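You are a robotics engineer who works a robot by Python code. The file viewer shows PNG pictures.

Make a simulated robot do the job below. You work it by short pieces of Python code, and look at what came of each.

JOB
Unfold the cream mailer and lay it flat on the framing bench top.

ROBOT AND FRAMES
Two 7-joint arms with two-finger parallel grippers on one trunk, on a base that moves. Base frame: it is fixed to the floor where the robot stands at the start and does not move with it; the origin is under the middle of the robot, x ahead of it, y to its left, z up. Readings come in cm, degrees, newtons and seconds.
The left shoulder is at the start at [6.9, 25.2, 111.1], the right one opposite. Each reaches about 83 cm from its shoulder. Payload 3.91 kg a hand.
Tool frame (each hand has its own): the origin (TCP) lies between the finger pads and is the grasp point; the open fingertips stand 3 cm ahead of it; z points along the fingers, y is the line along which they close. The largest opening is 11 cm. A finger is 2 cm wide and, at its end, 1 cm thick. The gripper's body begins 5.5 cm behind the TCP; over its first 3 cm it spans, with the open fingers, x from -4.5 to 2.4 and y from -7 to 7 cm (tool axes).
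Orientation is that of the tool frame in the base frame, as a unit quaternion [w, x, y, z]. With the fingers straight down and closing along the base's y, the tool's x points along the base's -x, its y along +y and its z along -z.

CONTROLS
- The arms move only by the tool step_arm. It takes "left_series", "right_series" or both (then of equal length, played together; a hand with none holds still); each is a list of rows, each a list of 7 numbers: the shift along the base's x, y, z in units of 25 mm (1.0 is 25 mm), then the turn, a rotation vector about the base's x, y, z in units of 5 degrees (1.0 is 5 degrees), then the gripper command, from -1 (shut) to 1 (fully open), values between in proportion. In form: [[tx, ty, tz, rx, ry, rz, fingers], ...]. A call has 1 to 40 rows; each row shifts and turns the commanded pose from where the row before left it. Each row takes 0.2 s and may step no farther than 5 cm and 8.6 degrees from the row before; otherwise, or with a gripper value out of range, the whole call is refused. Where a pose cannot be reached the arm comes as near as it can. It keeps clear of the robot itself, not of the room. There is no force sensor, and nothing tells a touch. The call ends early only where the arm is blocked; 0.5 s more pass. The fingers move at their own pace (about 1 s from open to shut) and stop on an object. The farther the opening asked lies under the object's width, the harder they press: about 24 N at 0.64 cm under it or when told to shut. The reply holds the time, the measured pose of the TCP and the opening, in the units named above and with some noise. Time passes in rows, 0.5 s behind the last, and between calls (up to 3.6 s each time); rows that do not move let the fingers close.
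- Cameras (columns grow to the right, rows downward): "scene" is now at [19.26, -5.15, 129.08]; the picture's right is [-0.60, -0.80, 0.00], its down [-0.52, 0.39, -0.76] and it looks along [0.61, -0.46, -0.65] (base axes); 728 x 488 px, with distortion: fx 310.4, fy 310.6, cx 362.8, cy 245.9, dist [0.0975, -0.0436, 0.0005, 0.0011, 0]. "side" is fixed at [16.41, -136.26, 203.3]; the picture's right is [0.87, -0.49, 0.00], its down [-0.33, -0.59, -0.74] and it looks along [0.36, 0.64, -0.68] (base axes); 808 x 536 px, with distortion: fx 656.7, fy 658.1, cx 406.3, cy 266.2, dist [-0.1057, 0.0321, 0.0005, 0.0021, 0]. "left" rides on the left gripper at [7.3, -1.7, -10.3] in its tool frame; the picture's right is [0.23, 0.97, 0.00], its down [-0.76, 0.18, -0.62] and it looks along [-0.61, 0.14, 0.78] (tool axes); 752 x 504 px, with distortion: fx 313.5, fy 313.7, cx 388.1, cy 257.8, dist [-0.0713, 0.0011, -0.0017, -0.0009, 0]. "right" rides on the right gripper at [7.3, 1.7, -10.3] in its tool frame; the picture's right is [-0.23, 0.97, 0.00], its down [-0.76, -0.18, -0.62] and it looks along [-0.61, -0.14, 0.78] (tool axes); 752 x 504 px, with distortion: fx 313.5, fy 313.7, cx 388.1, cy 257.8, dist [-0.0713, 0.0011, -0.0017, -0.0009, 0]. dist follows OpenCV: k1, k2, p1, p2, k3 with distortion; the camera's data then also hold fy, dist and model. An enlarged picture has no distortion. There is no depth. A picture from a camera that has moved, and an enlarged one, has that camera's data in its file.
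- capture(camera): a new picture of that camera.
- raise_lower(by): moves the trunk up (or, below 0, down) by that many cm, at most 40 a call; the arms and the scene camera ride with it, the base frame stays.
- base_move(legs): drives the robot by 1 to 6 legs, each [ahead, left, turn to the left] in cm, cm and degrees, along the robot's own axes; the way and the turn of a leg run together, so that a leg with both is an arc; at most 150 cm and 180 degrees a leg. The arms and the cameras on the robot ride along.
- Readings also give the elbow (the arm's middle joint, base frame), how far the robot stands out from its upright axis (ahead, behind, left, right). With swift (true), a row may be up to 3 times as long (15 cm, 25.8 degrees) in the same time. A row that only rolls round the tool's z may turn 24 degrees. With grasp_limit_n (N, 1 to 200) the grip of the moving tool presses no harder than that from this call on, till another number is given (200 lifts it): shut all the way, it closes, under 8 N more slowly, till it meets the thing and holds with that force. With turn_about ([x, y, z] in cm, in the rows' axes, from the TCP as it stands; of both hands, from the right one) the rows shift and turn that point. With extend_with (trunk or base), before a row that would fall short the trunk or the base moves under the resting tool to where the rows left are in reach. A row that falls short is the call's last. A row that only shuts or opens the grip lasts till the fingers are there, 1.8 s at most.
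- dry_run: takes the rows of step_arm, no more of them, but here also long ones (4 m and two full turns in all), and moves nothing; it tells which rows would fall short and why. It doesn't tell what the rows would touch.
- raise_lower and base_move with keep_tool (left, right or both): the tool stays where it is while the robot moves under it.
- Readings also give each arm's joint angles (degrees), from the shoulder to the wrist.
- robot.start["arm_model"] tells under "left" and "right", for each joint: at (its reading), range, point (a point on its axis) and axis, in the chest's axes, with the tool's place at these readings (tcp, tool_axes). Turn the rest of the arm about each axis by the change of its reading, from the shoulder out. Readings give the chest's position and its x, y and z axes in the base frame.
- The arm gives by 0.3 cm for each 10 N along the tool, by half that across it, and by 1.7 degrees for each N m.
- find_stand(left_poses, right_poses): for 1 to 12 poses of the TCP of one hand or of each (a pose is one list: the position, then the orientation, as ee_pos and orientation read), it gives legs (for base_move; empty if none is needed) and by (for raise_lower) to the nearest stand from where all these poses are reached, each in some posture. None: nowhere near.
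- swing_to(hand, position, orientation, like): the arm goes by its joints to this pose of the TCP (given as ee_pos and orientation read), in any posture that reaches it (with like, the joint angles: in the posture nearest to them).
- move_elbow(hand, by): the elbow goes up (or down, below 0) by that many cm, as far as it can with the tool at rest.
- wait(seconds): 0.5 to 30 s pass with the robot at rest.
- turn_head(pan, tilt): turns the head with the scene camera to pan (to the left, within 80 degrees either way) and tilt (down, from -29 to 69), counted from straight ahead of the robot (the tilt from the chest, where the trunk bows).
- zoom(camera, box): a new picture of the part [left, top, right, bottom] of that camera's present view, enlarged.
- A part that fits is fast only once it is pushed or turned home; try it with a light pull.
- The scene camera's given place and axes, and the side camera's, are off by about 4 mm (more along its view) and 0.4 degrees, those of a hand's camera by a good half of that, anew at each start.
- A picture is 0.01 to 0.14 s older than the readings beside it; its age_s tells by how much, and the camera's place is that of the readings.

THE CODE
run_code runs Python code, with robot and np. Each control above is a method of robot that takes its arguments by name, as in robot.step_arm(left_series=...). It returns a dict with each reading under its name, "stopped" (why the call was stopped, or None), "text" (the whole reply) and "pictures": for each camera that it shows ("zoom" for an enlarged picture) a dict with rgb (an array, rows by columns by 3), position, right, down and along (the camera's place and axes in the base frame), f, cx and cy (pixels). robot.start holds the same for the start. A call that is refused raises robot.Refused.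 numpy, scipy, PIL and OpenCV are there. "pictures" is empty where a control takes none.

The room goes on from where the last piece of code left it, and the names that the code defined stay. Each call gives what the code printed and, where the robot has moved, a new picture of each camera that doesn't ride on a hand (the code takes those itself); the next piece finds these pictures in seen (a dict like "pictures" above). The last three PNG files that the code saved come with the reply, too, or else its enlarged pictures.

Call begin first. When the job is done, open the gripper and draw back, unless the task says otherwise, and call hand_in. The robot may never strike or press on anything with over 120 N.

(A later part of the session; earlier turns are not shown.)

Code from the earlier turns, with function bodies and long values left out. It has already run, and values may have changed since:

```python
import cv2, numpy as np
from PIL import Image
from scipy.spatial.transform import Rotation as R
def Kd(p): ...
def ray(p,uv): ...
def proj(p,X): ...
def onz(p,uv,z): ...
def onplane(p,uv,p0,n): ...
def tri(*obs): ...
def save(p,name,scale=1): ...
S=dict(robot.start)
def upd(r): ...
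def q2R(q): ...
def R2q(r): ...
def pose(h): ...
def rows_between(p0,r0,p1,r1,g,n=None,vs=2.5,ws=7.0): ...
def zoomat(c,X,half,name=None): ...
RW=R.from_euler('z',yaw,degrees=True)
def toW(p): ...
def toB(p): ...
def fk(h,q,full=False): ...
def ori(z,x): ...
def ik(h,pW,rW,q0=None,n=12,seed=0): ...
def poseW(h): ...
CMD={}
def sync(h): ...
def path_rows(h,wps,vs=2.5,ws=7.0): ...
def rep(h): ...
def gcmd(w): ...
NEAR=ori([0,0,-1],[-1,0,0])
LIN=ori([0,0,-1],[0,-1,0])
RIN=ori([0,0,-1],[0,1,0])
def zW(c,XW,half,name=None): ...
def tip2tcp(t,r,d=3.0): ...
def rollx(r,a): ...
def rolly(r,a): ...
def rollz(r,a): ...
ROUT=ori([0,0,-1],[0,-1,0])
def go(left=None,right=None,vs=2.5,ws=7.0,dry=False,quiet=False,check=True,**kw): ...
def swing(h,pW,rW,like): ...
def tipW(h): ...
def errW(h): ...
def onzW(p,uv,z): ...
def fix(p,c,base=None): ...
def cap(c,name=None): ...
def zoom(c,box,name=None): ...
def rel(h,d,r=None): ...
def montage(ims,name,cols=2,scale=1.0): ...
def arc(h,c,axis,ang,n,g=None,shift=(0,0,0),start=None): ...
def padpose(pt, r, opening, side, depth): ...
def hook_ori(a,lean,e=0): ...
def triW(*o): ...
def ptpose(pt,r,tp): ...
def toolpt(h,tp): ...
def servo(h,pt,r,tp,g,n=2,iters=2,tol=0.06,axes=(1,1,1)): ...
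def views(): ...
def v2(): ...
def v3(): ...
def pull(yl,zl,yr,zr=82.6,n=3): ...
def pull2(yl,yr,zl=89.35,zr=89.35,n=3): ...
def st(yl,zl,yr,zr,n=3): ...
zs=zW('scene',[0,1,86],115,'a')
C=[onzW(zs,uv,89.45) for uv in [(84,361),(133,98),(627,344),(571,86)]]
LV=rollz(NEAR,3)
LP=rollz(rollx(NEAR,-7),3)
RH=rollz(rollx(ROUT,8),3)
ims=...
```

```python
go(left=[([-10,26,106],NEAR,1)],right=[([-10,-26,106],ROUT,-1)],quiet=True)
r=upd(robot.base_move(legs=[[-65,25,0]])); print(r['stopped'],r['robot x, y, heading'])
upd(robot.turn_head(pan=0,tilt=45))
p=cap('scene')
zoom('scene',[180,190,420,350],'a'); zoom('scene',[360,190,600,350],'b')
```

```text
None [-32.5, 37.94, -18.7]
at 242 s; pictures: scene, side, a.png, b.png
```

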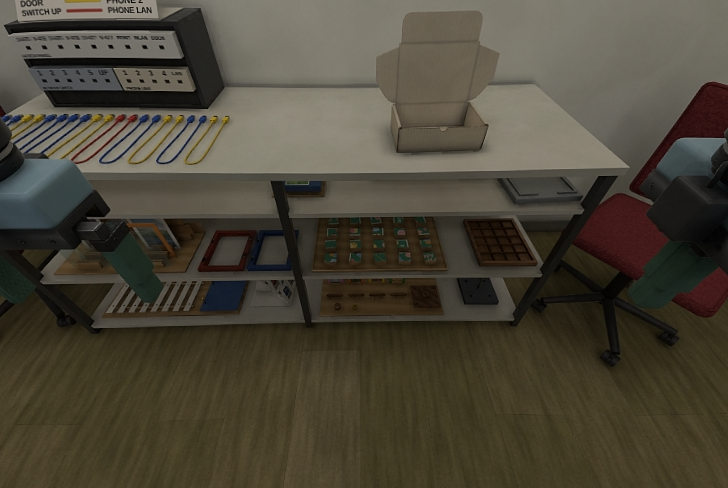

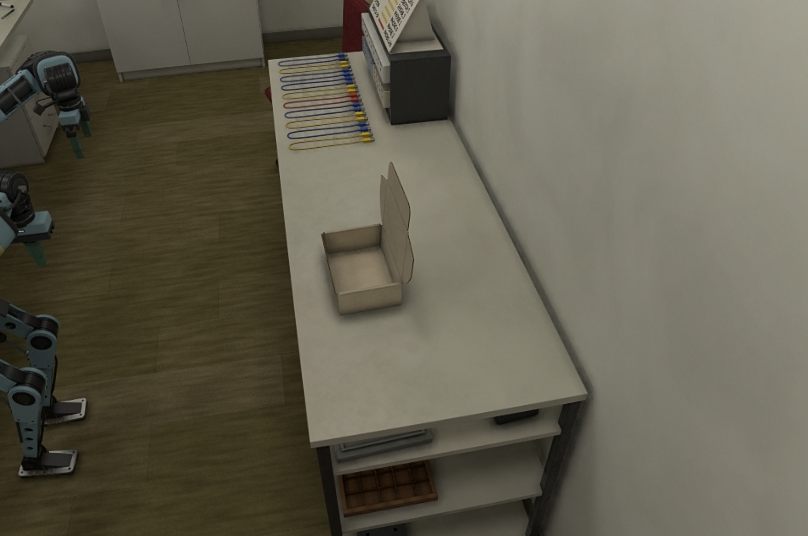

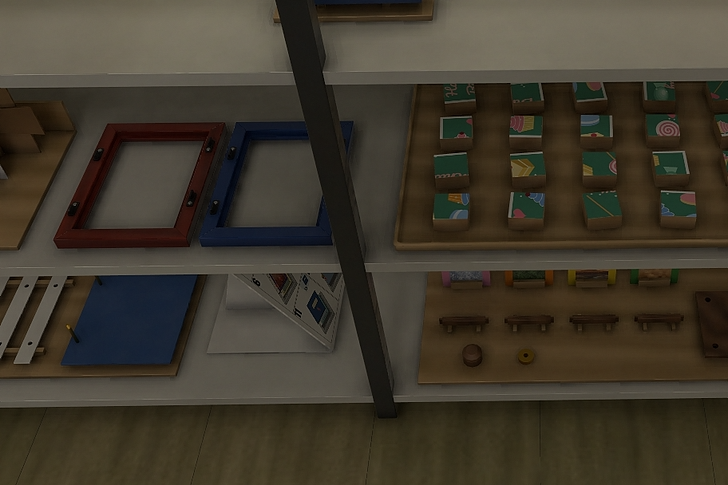

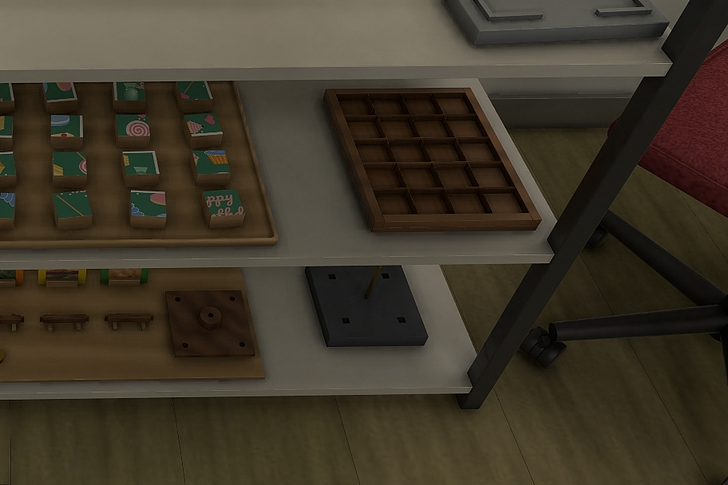

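```python
x,y,hd=S['robot x, y, heading']
d=R.from_euler('z',-hd,degrees=True).apply(toB([-48.5,1.0,0])-np.array([x,y,0]))
r=upd(robot.base_move(legs=[[0,float(d[1]),0],[float(d[0]),0,0]])); print(r['stopped'],r['robot x, y, heading'])
hd=S['robot x, y, heading'][2]
r=upd(robot.base_move(legs=[[0,0,float(-17.7-hd)]])); print(r['robot x, y, heading'],toW(list(r['robot x, y, heading'][:2])+[0]))
upd(robot.turn_head(pan=0,tilt=48))
sync('left');sync('right')
def touch(h,xy,r,z0,z1,g=-1):
    go(**{h:[(tip2tcp([*xy,z0+1],r),r,g),(tip2tcp([*xy,z1],r),r,g,4)]},quiet=True)
    t=tipW(h); e=errW(h); go(**{h:[(tip2tcp([*xy,z0+2],r),r,g,2)]},quiet=True); return t,e
go(right=[(tip2tcp([-3,-26,92],NEAR),NEAR,-1)],quiet=True)
for a,zc in ((0,82.0),(20,82.2),(38,82.4)):
    r_=rollx(NEAR,a); t,e=touch('right',[-3,-24],r_,83.5,zc-0.4); print(a,t,e,np.degrees(np.arccos(-poseW('right')[1].as_matrix()[2,2])))
go(right=[(tip2tcp([-3,-26,95],NEAR),NEAR,-1)],quiet=True)
```

```text
None [24.04, -4.18, -18.5]
[24.35, -4.53, -17.2] [-46.7    1.43   0.  ]
0 [ -3.02 -23.75  82.01] [-0.01  0.25  0.41] 0.2563304866398465
20 [ -3.07 -23.85  82.35] [-0.09  0.15  0.55] 19.926113878458757
38 [ -2.89 -23.79  82.66] [0.11 0.2  0.65] 38.01122161143418
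at 263 s; pictures: scene, side
```

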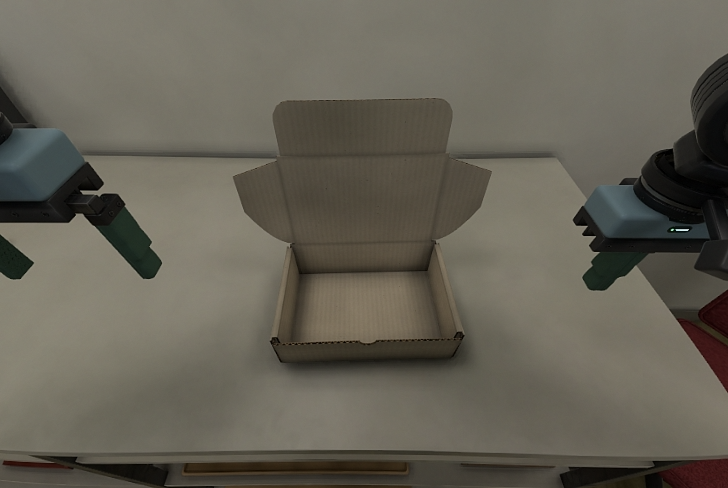

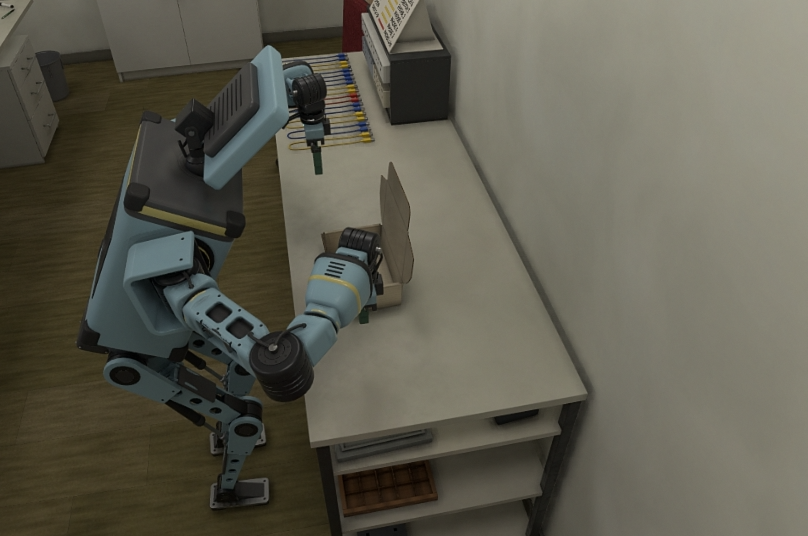

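```python
LI=rollz(rollx(LIN,0),3)
go(left=[([-6,18,102],LI,1),([-1,6,96],LI,1),([-0.8,7.0,88.5],LI,1)],quiet=True)
pl=cap('left','l')
z1=zW('left',[-4.3,12.9,82.3],63,'a')
z2=zW('left',[3.8,13.2,82.3],63,'b')
```

```text
at 268 s; pictures: scene, side, l.png, a.png, b.png
```

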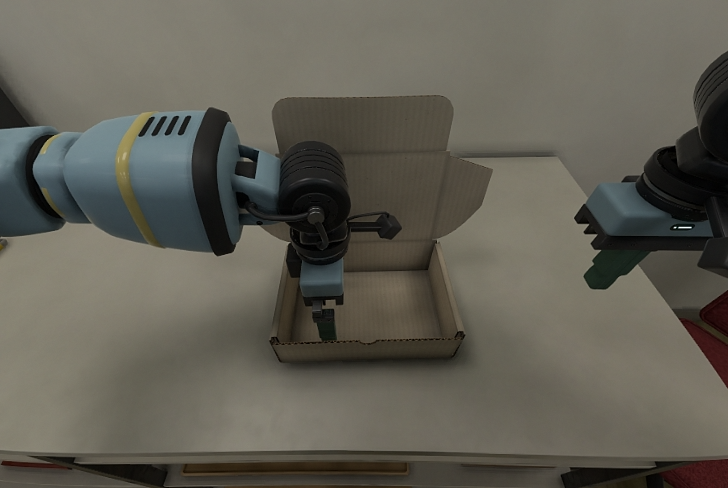

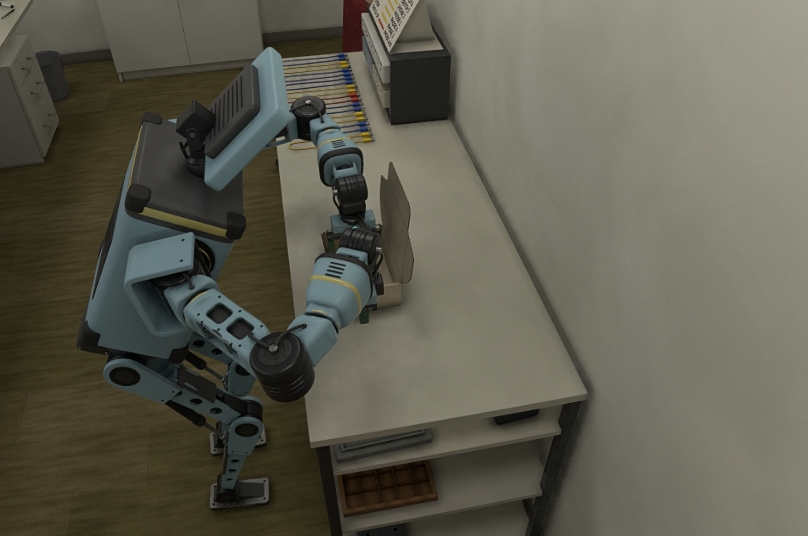

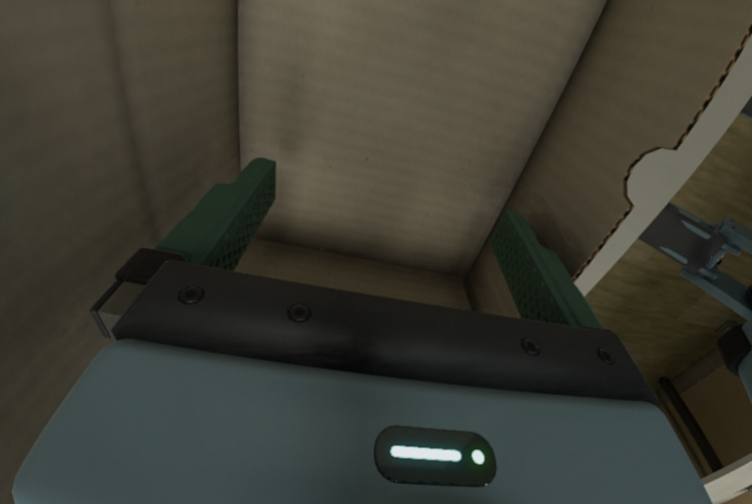

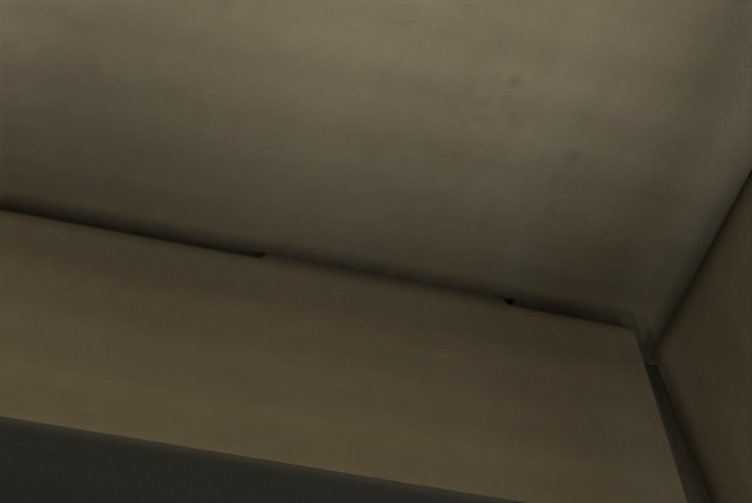

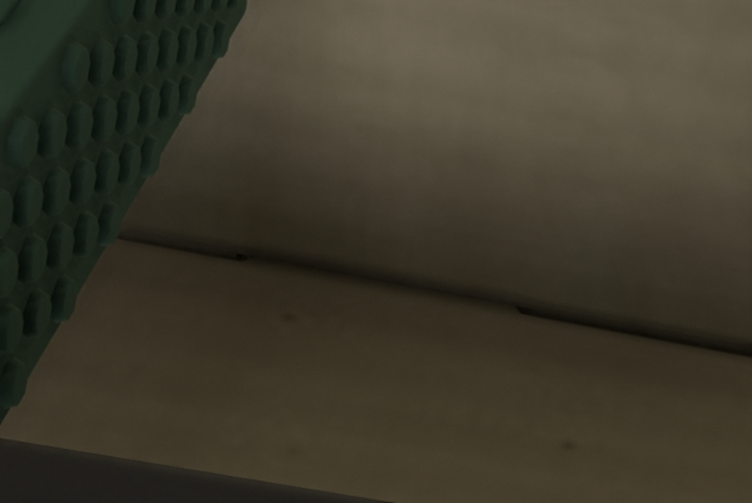

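```python
import os,glob
print(sorted(os.listdir('.'))[:40])
go(left=[([-2.3,6.1,92.85],LI,1)],quiet=True)
z1=zW('left',[-4.7,12.8,82.5],63,'a')
```

```text
['.link', '.mark', '.new', '.shown', 'a.png', 'b.png', 'c.png', 'l.png', 'now.json', 'pics', 'printed.txt', 'r.png']
at 269 s; pictures: scene, side, a.png
```

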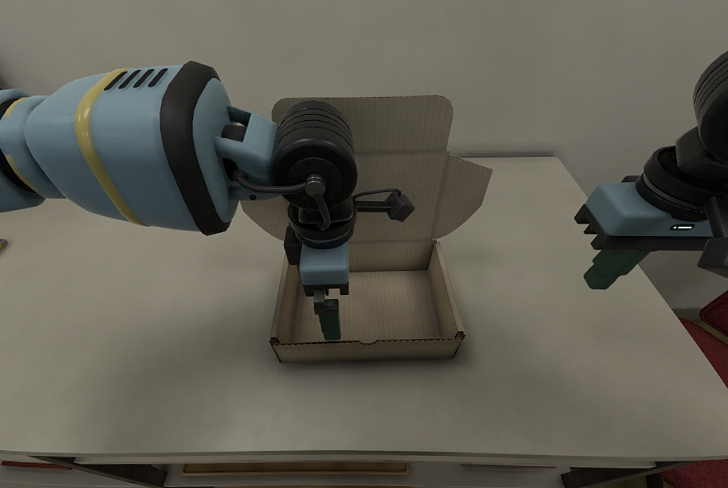

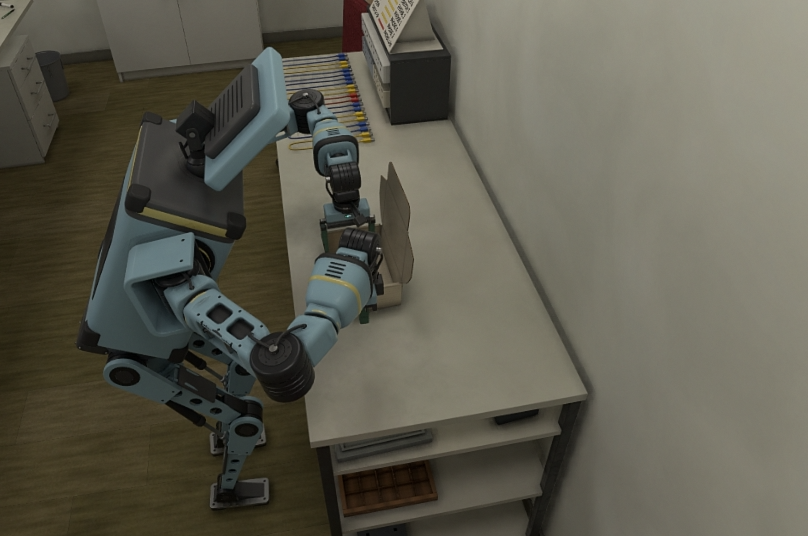

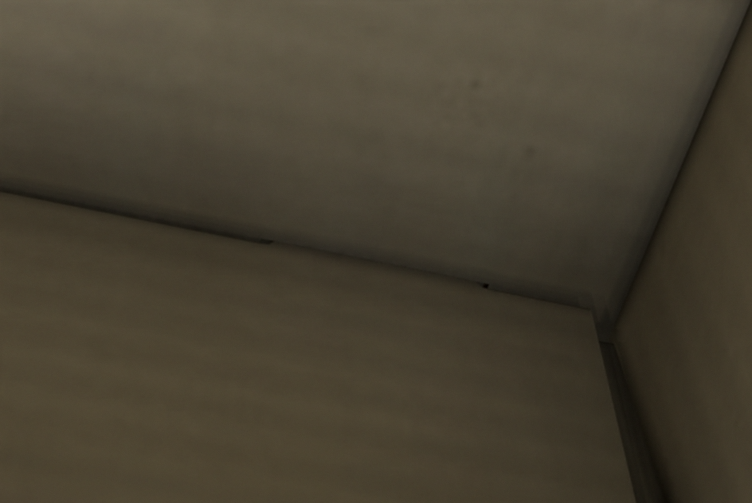

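```python
fs=sorted(glob.glob('pics/*.png')); print(len(fs)); print([os.path.basename(f) for f in fs[:45]])
```

```text
351
['000_left.png', '000_right.png', '000_scene.png', '000_side.png', '001_scene.png', '001_side.png', '002_zoom.png', '003_zoom.png', '004_zoom.png', '005_zoom.png', '006_left.png', '007_right.png', '012_scene.png', '012_side.png', '015_scene.png', '016_scene.png', '017_zoom.png', '018_scene.png', '018_side.png', '019_zoom.png', '020_zoom.png', '021_zoom.png', '022_zoom.png', '023_zoom.png', '024_zoom.png', '027_left.png', '028_scene.png', '028_side.png', '030_left.png', '031_left.png', '032_zoom.png', '033_left.png', '034_zoom.png', '035_scene.png', '035_side.png', '039_left.png', '040_right.png', '041_scene.png', '041_side.png', '043_scene.png', '043_side.png', '047_scene.png', '047_side.png', '052_left.png', '053_right.png']
at 269 s; pictures: none, as the robot has not moved
```

```python
def enh(a,box,s=2):
    a=a[box[1]:box[3],box[0]:box[2]].astype(float).mean(2); a=np.clip((a-a.min())/(np.percentile(a,99)-a.min()),0,1)*255
    return cv2.resize(np.repeat(a[...,None],3,2).astype(np.uint8),None,fx=s,fy=s,interpolation=cv2.INTER_CUBIC)
old=np.array(Image.open('pics/034_zoom.png').convert('RGB'))
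montage([enh(old,(130,190,680,360)),enh(z1['rgb'],(113,188,663,358))],'a',cols=1)
```

```text
at 269 s; pictures: a.png
```

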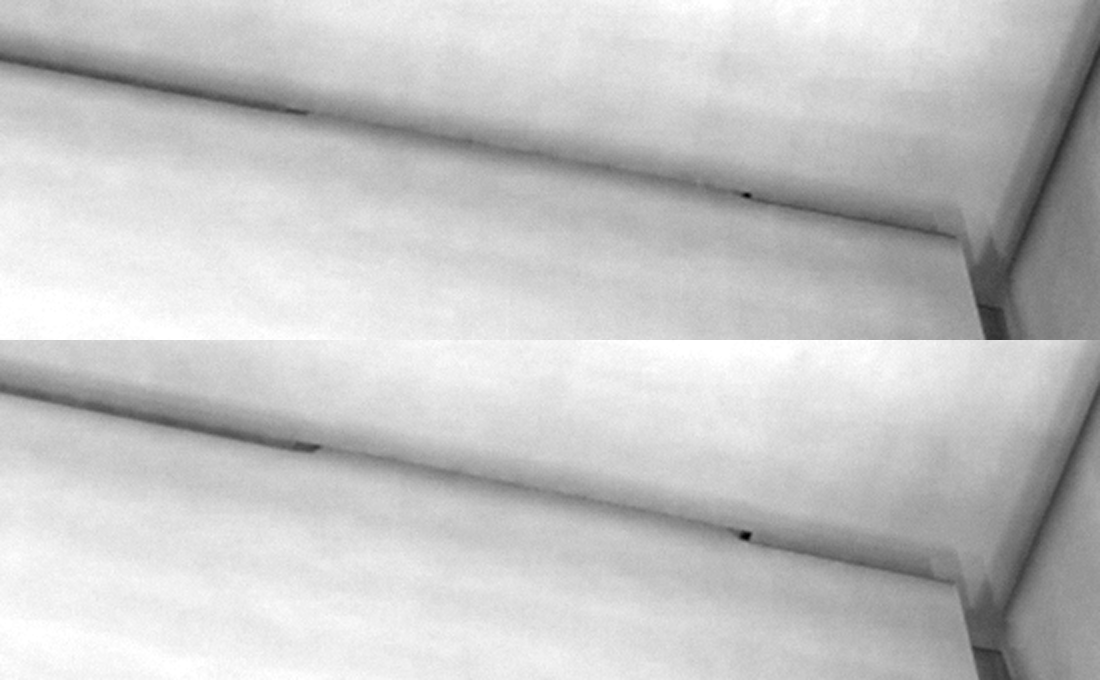

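```python
go(left=[([-3,8,100],LI,1),([-6,24,102],LI,1)],quiet=True)
RI=rollz(RIN,3)
go(right=[([-6,-18,102],rollz(NEAR,-45),1),([-3,-6,99],RI,1),([-1.9,-3.2,92.85],RI,1)])
pr=cap('right','r')
z2=zW('right',[-3.7,-10.3,82.5],63,'b')
```

```text
right W [-1.89 -3.07 92.76] z [ 0.  0. -1.] x [-0.05  1.    0.  ] open 10.97 err [ 0.01  0.13 -0.09] 0.1deg q [126.  22. -98. 106.  95. -84. 171.]
at 276 s; pictures: scene, side, r.png, b.png
```

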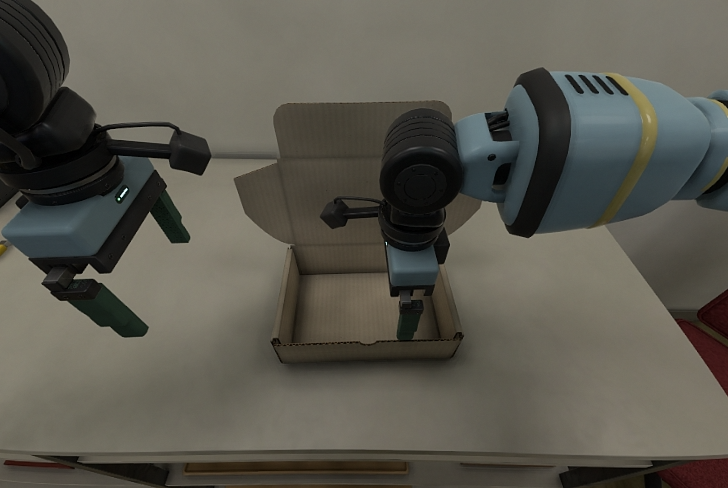

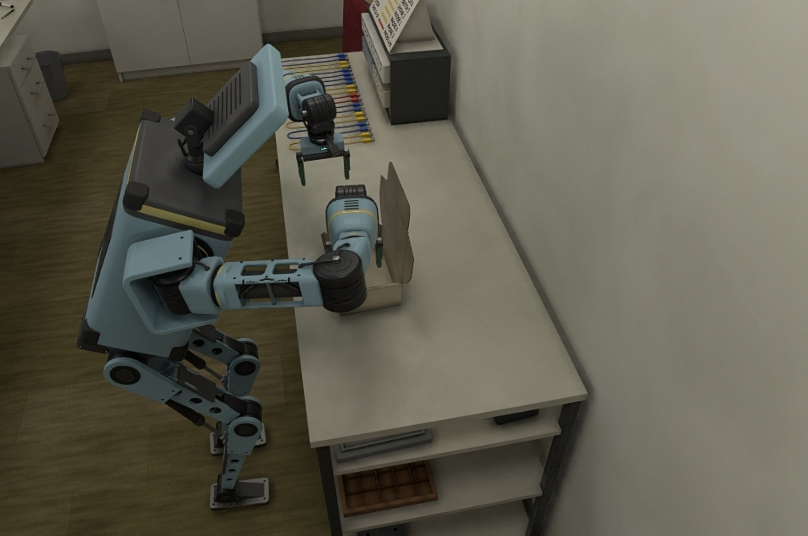

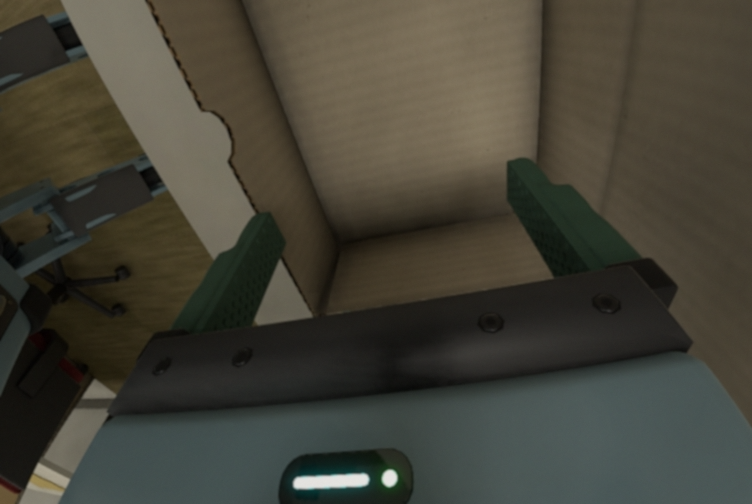

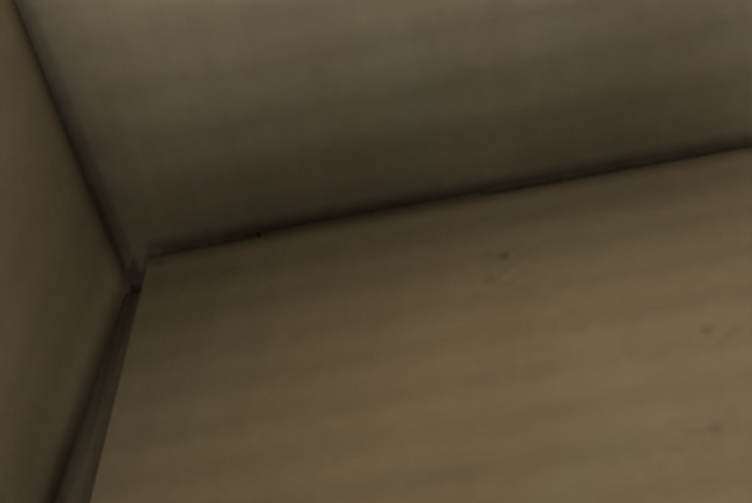

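```python
montage([enh(old,(130,190,680,360)),enh(z1['rgb'],(113,188,663,358)),enh(z2['rgb'][:,::-1],(100,145,650,315))],'a',cols=1)
```

```text
at 276 s; pictures: a.png
```

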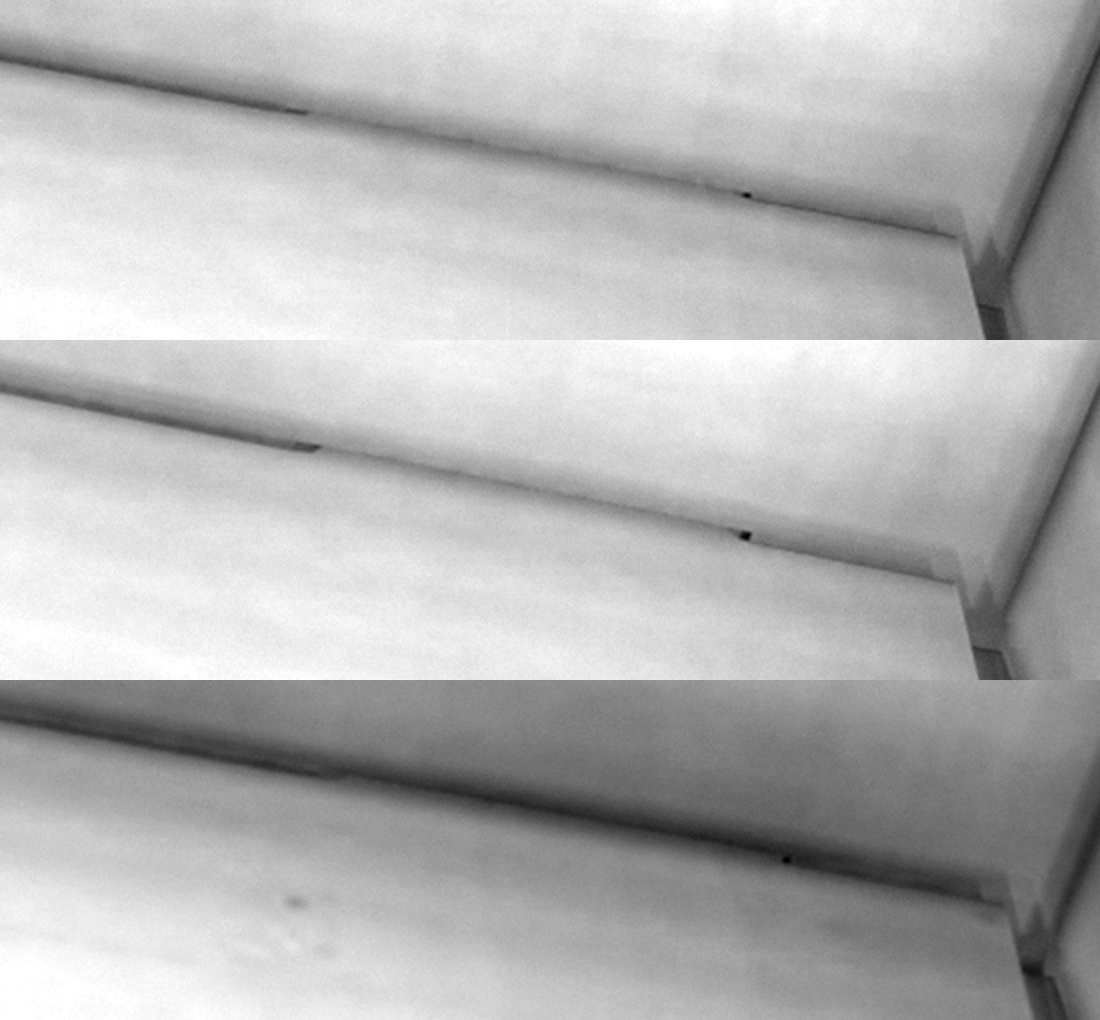

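```python
zs_=[f for f in fs if 'zoom' in f]
th=[]
sel=[f for f in zs_ if 150<int(os.path.basename(f)[:3])<260]
for f in sel:
    a=np.array(Image.open(f).convert('RGB').resize((188,126))); a=a.copy(); cv2.putText(a,os.path.basename(f)[:3],(2,14),0,0.5,(255,255,0),1); th.append(a)
montage(th,'a',cols=7)
```

```text
at 276 s; pictures: a.png
```

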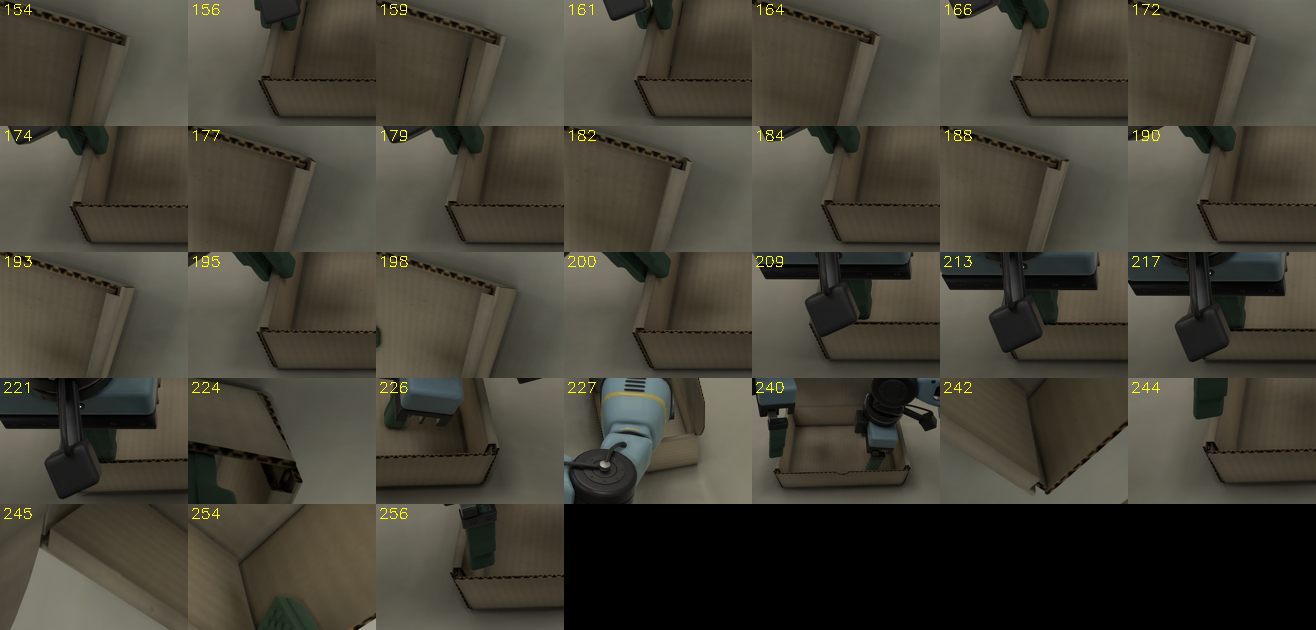

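```python
sel=[f for f in zs_ if 280<int(os.path.basename(f)[:3])<325]; print(sel)
L=[np.array(Image.open(f).convert('RGB')) for f in sel]; L=[a for a in L if a.shape[1]==752][:3]
g=[cv2.cvtColor(a,cv2.COLOR_RGB2GRAY).astype(np.float32) for a in L]
T=g[0][270:350,400:470]
out=[]
for a,gg in zip(L,g):
    m=cv2.matchTemplate(gg,T,cv2.TM_CCOEFF_NORMED); y,x=np.unravel_index(m.argmax(),m.shape); print(x-400,y-270)
    e=enh(a,(x-400+240,y-270+180,x-400+470,y-270+400),2.2)
    for k in range(0,484,44): e[k,::4]=(255,0,0); 
    for k in range(0,500,44): e[::4,k]=(255,0,0)
    out.append(e)
montage(out,'a',cols=3)
```

```text
['pics/298_zoom.png', 'pics/300_zoom.png', 'pics/303_zoom.png', 'pics/305_zoom.png', 'pics/308_zoom.png', 'pics/310_zoom.png', 'pics/321_zoom.png']
0 0
-5 4
-15 14
at 276 s; pictures: a.png
```

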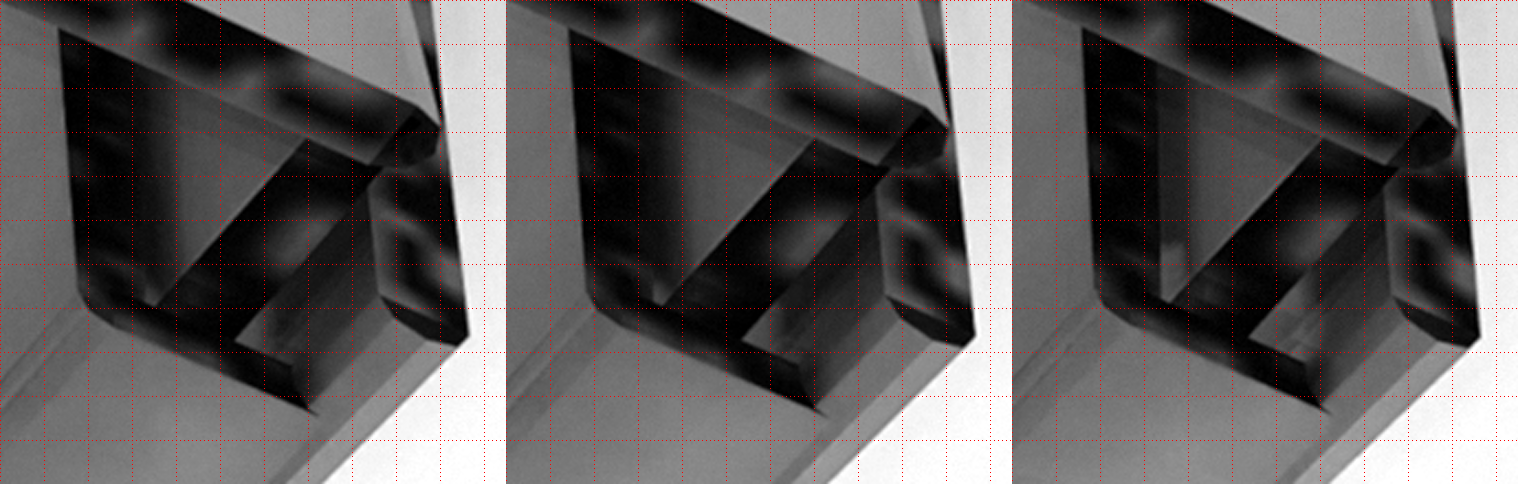

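```python
go(right=[([-3,-6,100],RI,1),([-6,-18,102],rollz(NEAR,45),1),([-8,-26,102],NEAR,-1)],quiet=True)
zs=zW('scene',[0,1,86],115,'b')
LT=rollz(rolly(NEAR,-45),2.7); print(LT.as_matrix())
go(left=[([-8,22,102],NEAR,gcmd(4)),(tip2tcp([-7,13.5,93],LT),LT,gcmd(4))])
pl=cap('left','l')
for o in ik('left',tip2tcp([-4.7,13.5,94],rolly(NEAR,45)),rolly(NEAR,45),q0=S['left_joint angles']): print(o)
```

```text
[[-0.71 -0.05  0.71]
 [-0.03  1.    0.03]
 [-0.71  0.   -0.71]]
Traceback (most recent call last):
  File "code65", line 5, in <module>
    go(left=[([-8,22,102],NEAR,gcmd(4)),(tip2tcp([-7,13.5,93],LT),LT,gcmd(4))])
    ~~^^^^^^^^^^^^^^^^^^^^^^^^^^^^^^^^^^^^^^^^^^^^^^^^^^^^^^^^^^^^^^^^^^^^^^^^^
  File "code14", line 20, in go
    raise RuntimeError('dry run (chunk %d): '%i+t)
RuntimeError: dry run (chunk 0): left hand would fall short: row 19, 20, 21 (row 19: joint 4 at its end (1 is at the shoulder); short by 1.6 cm and 7.0 degrees; the last pose is in reach with the trunk moved by 10.0 cm; with extend_with the robot looks for a place from which the rows are in reach)
at 282 s; pictures: scene, side, b.png
```

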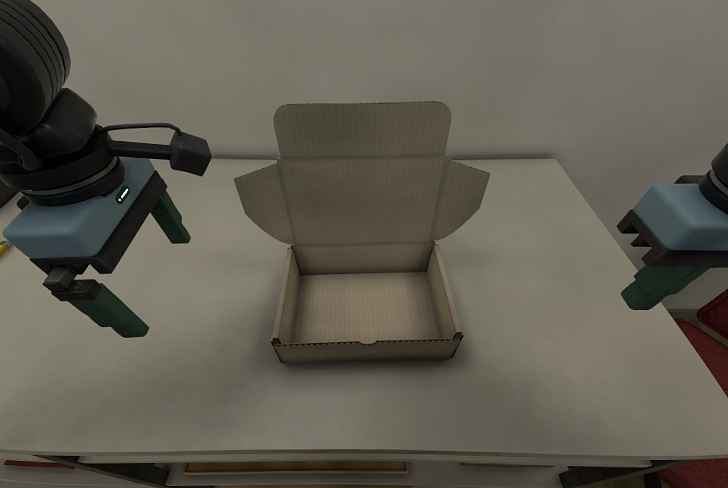

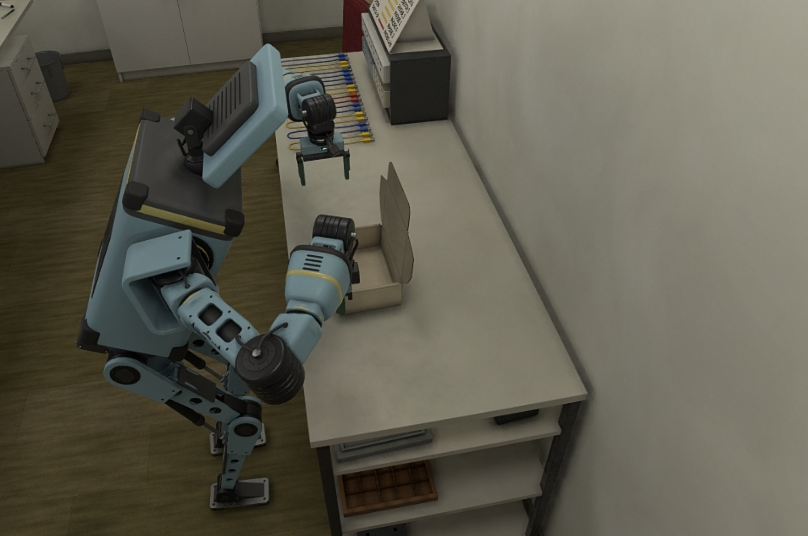

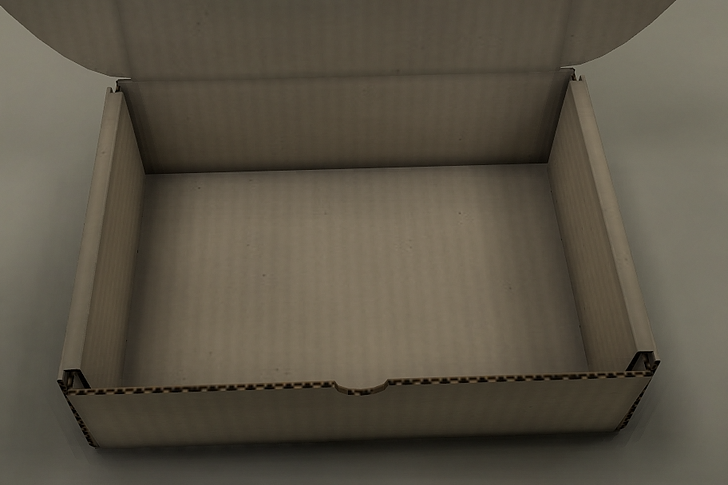

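```python
print([onzW(zs,uv,89.45) for uv in [(79,370),(124,93),(637,352),(571,81)]])
LT=rollz(rolly(NEAR,-40),2.7)
go(left=[([-4,22,102],NEAR,gcmd(4)),(tip2tcp([-2,13.6,93],LT),LT,gcmd(4)),(tip2tcp([-2,13.6,86.8],LT),LT,gcmd(4),6)])
pl=cap('left','l')
go(left=[(None,None,-1,6)])
```

```text
[array([-8.25, 13.13, 89.45]), array([ 7.14, 13.64, 89.45]), array([ -7.31, -10.32,  89.45]), array([ 8.11, -9.81, 89.45])]
left W [-3.92 13.53 89.32] z [ 0.64  0.03 -0.77] x [-0.77 -0.04 -0.64] open 4.04 err [0.01 0.02 0.22] 0.1deg q [ 114.   34. -103.  138. -142.   96.  -72.]
left W [-3.93 13.53 89.32] z [ 0.64  0.03 -0.77] x [-0.77 -0.04 -0.64] open 0.9 err [-0.    0.02  0.22] 0.1deg q [ 114.   34. -103.  138. -142.   96.  -72.]
at 290 s; pictures: scene, side, l.png
```

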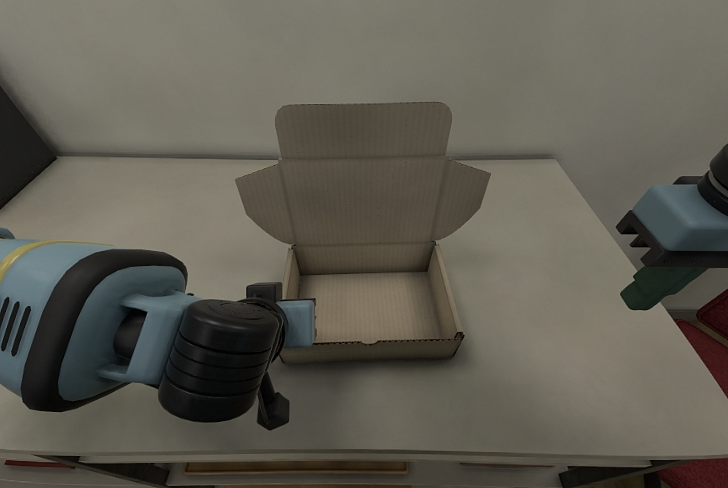

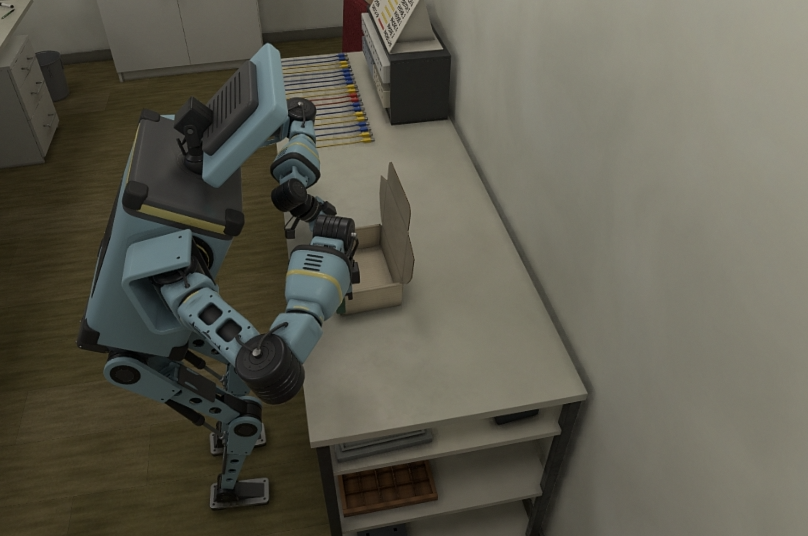

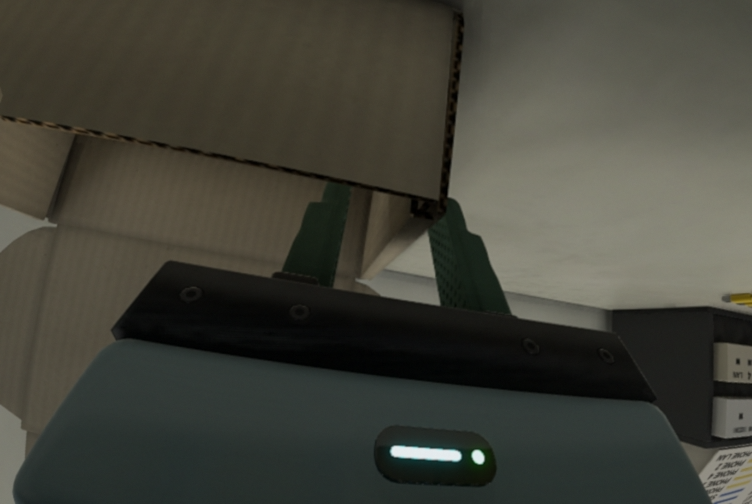

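```python
go(left=[rel('left',[-1,0,2.0])+(-1,4)],quiet=True)
ay=rollz(R.identity(),2.7).apply([0,1,0])
w=arc('left',[7.2,1.5,84],ay,84,24,g=-1,shift=(-11,0,0))
go(left=w)
z=zW('scene',[-4,1,90],130,'a')
```

```text
left W [ 1.24 14.44 96.33] z [-0.69 -0.03 -0.72] x [-0.72 -0.03  0.69] open 0.9 err [-0.22  0.11  0.1 ] 0.5deg q [ 123.   21.  -99.   71.  -49.  111. -124.]
at 296 s; pictures: scene, side, a.png
```

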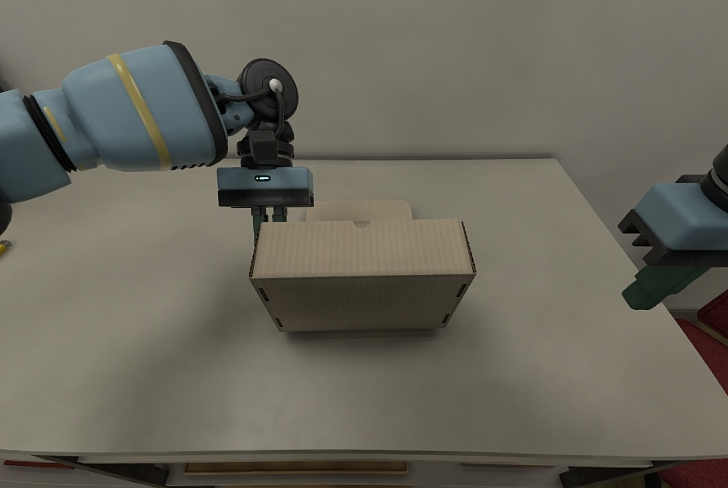

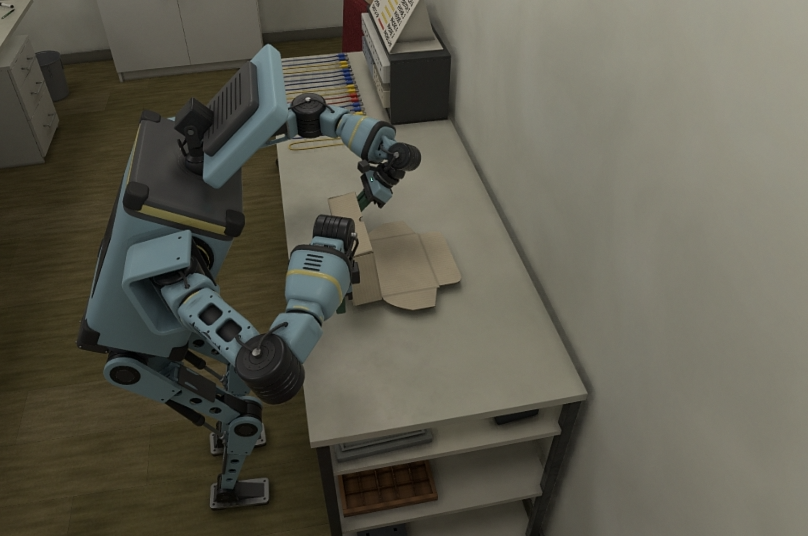

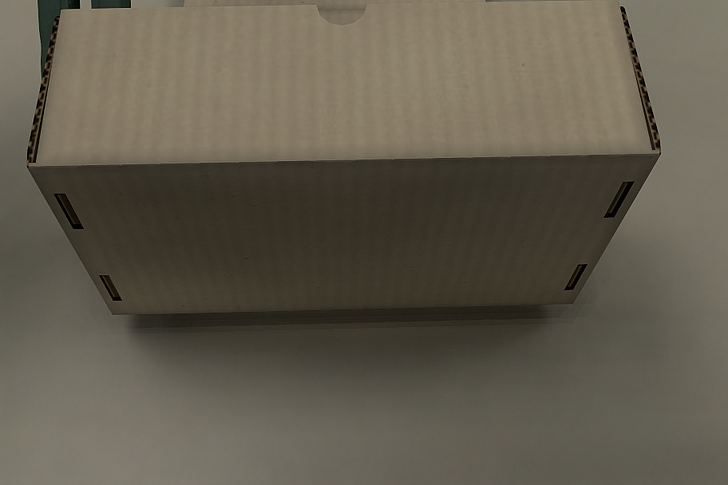

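```python
za=zoom('scene',[420,265,540,345],'a'); zb=zoom('scene',[210,265,330,345],'b')
zc=zoom('side',[310,180,470,320],'c')
```

```text
at 296 s; pictures: a.png, b.png, c.png
```

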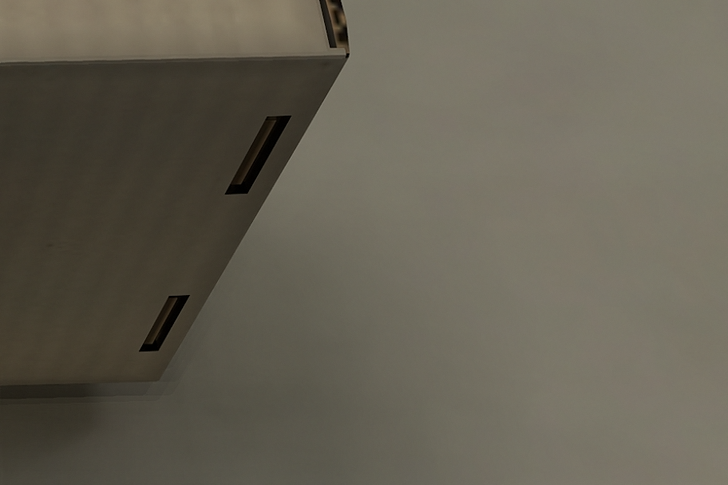

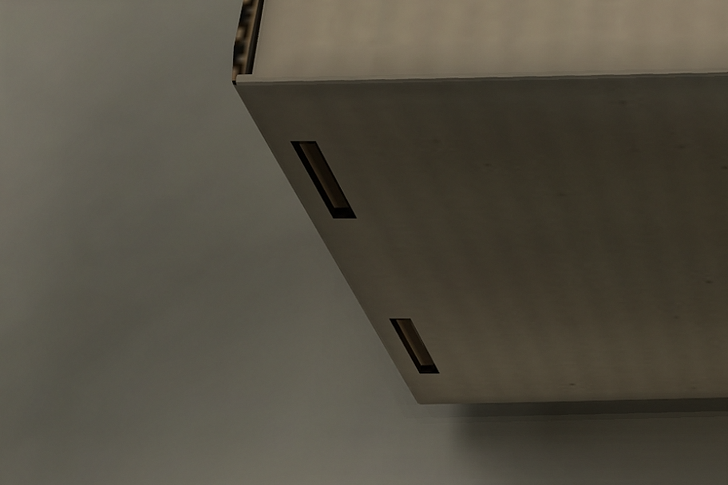

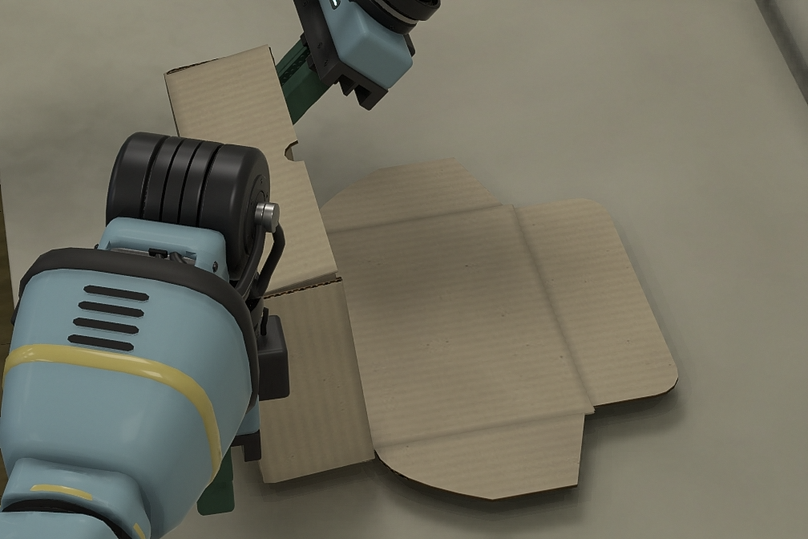

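```python
w=arc('left',[-3.8,1.5,84],ay,4,2,g=-1)
go(left=w,quiet=True)
for k in range(5):
    go(left=[rel('left',[0,0,-0.45])+(-1,2)],quiet=True); e=errW('left'); print(poseW('left')[0],e)
    if e[2]>0.3: break
go(left=[(None,None,gcmd(4),4)],quiet=True)
zt=(RW.inv()*CMD['left'][1]).as_matrix()[:,2]
go(left=[rel('left',-zt*6)+(gcmd(4),)],quiet=True)
go(left=[([4,20,110],rollz(NEAR,0),-1)])
z=zW('scene',[-4,1,90],130,'a')
```

```text
[ 2.07 14.46 95.4 ] [-0.22  0.09  0.06]
[ 2.26 14.45 94.97] [-0.03  0.08  0.08]
[ 2.25 14.47 94.5 ] [-0.05  0.1   0.06]
[ 2.19 14.47 94.17] [-0.1   0.1   0.18]
[ 2.22 14.49 93.85] [-0.07  0.13  0.31]
left W [  3.87  20.09 110.1 ] z [ 0.   -0.01 -1.  ] x [-1. -0. -0.] open 0.02 err [-0.13  0.09  0.1 ] 0.4deg q [ 157.   34. -113.   94.  -59.   88. -126.]
at 305 s; pictures: scene, side, a.png
```

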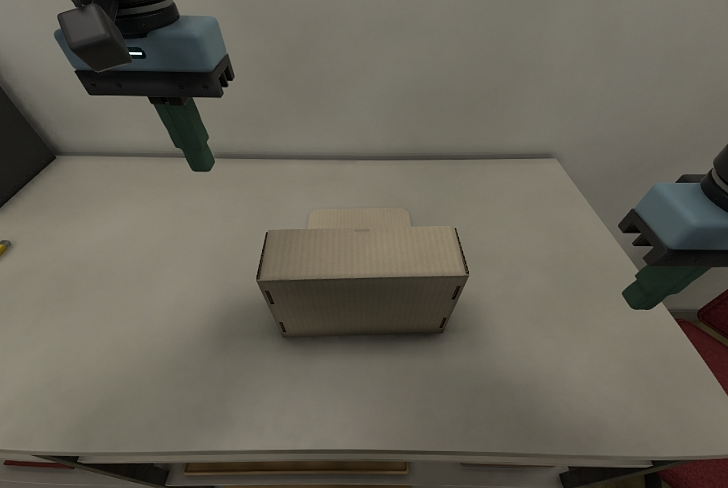

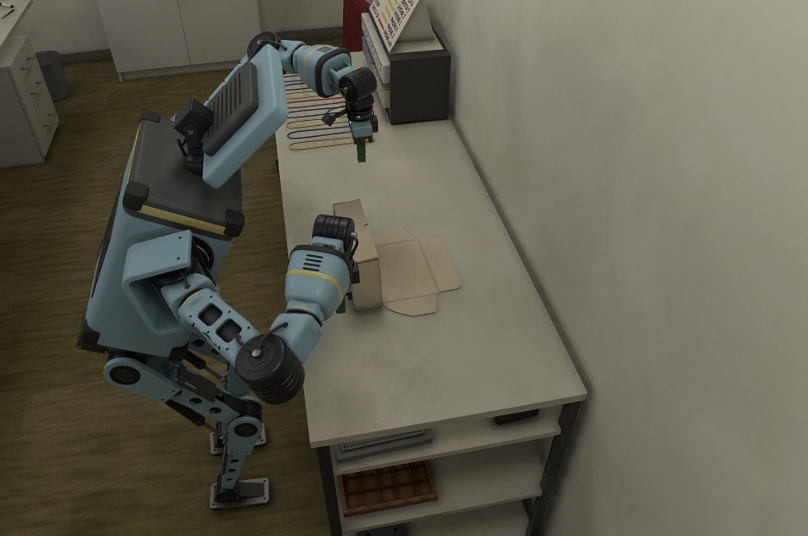

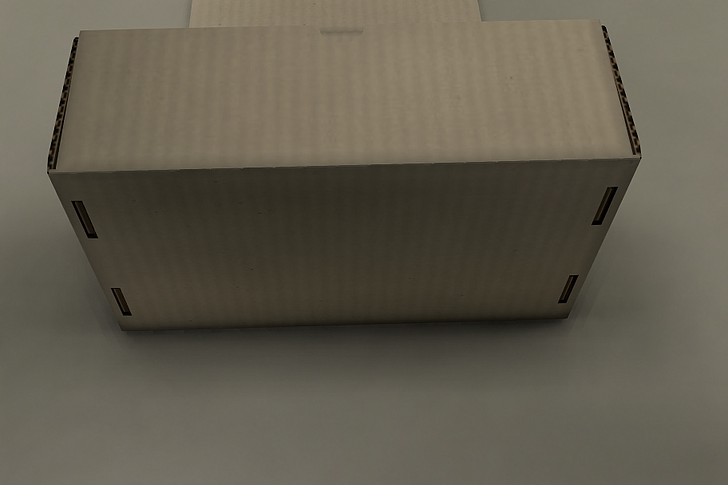

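```python
b1,b2=onzW(z,(122,331),82.05),onzW(z,(569,318),82.05); t1,t2=onzW(z,(49,173),98.1),onzW(z,(641,158),98.1)
print(b1,b2,t1,t2,np.linalg.norm(b1-b2),np.linalg.norm(t1-t2),np.degrees(np.arctan2(*(b1-b2)[[0,1]])))
def onplaneW(p,uv,p0,n): return toW(onplane(p,uv,toB(p0),RW.apply(n)))
nrm=np.cross(b1-b2,(t1+t2-b1-b2)); nrm/=np.linalg.norm(nrm); print(nrm)
for uv in [(607,187),(618,187),(591,224),(602,224)]: print(onplaneW(z,uv,b2,nrm))
RP=ori([np.cos(np.radians(47.7)),np.sin(np.radians(47.7)),0],[0,0,-1])
for o in ik('right',tip2tcp([-4.5,-10,94.3],RP),RP,n=10): print(*[np.round(a) for a in o])
```

```text
[-4.69 14.46 82.05] [ -3.77 -10.61  82.05] [-5.39 14.34 98.1 ] [ -4.48 -10.47  98.1 ] 25.08692982554055 24.830101949506272 -2.100717615534263
[1.   0.04 0.04]
[-4.42 -9.55 95.86]
[ -4.4  -10.04  95.84]
[-4.27 -9.54 92.62]
[ -4.25 -10.07  92.59]
[ 17.  40. -14. 142.  53. -22. -14.] 2.0 [-42. -45.  85.]
[ 71.  71. -81. 142. 121.  27. -67.] 2.0 [-30. -54. 102.]
[ 27.  57. -30. 142.  -2. -12.  47.] 2.0 [-38. -51.  92.]
[  22.   52.  -23.  142. -156.   14. -162.] 2.0 [-40. -49.  89.]
at 305 s; pictures: none, as the robot has not moved
```

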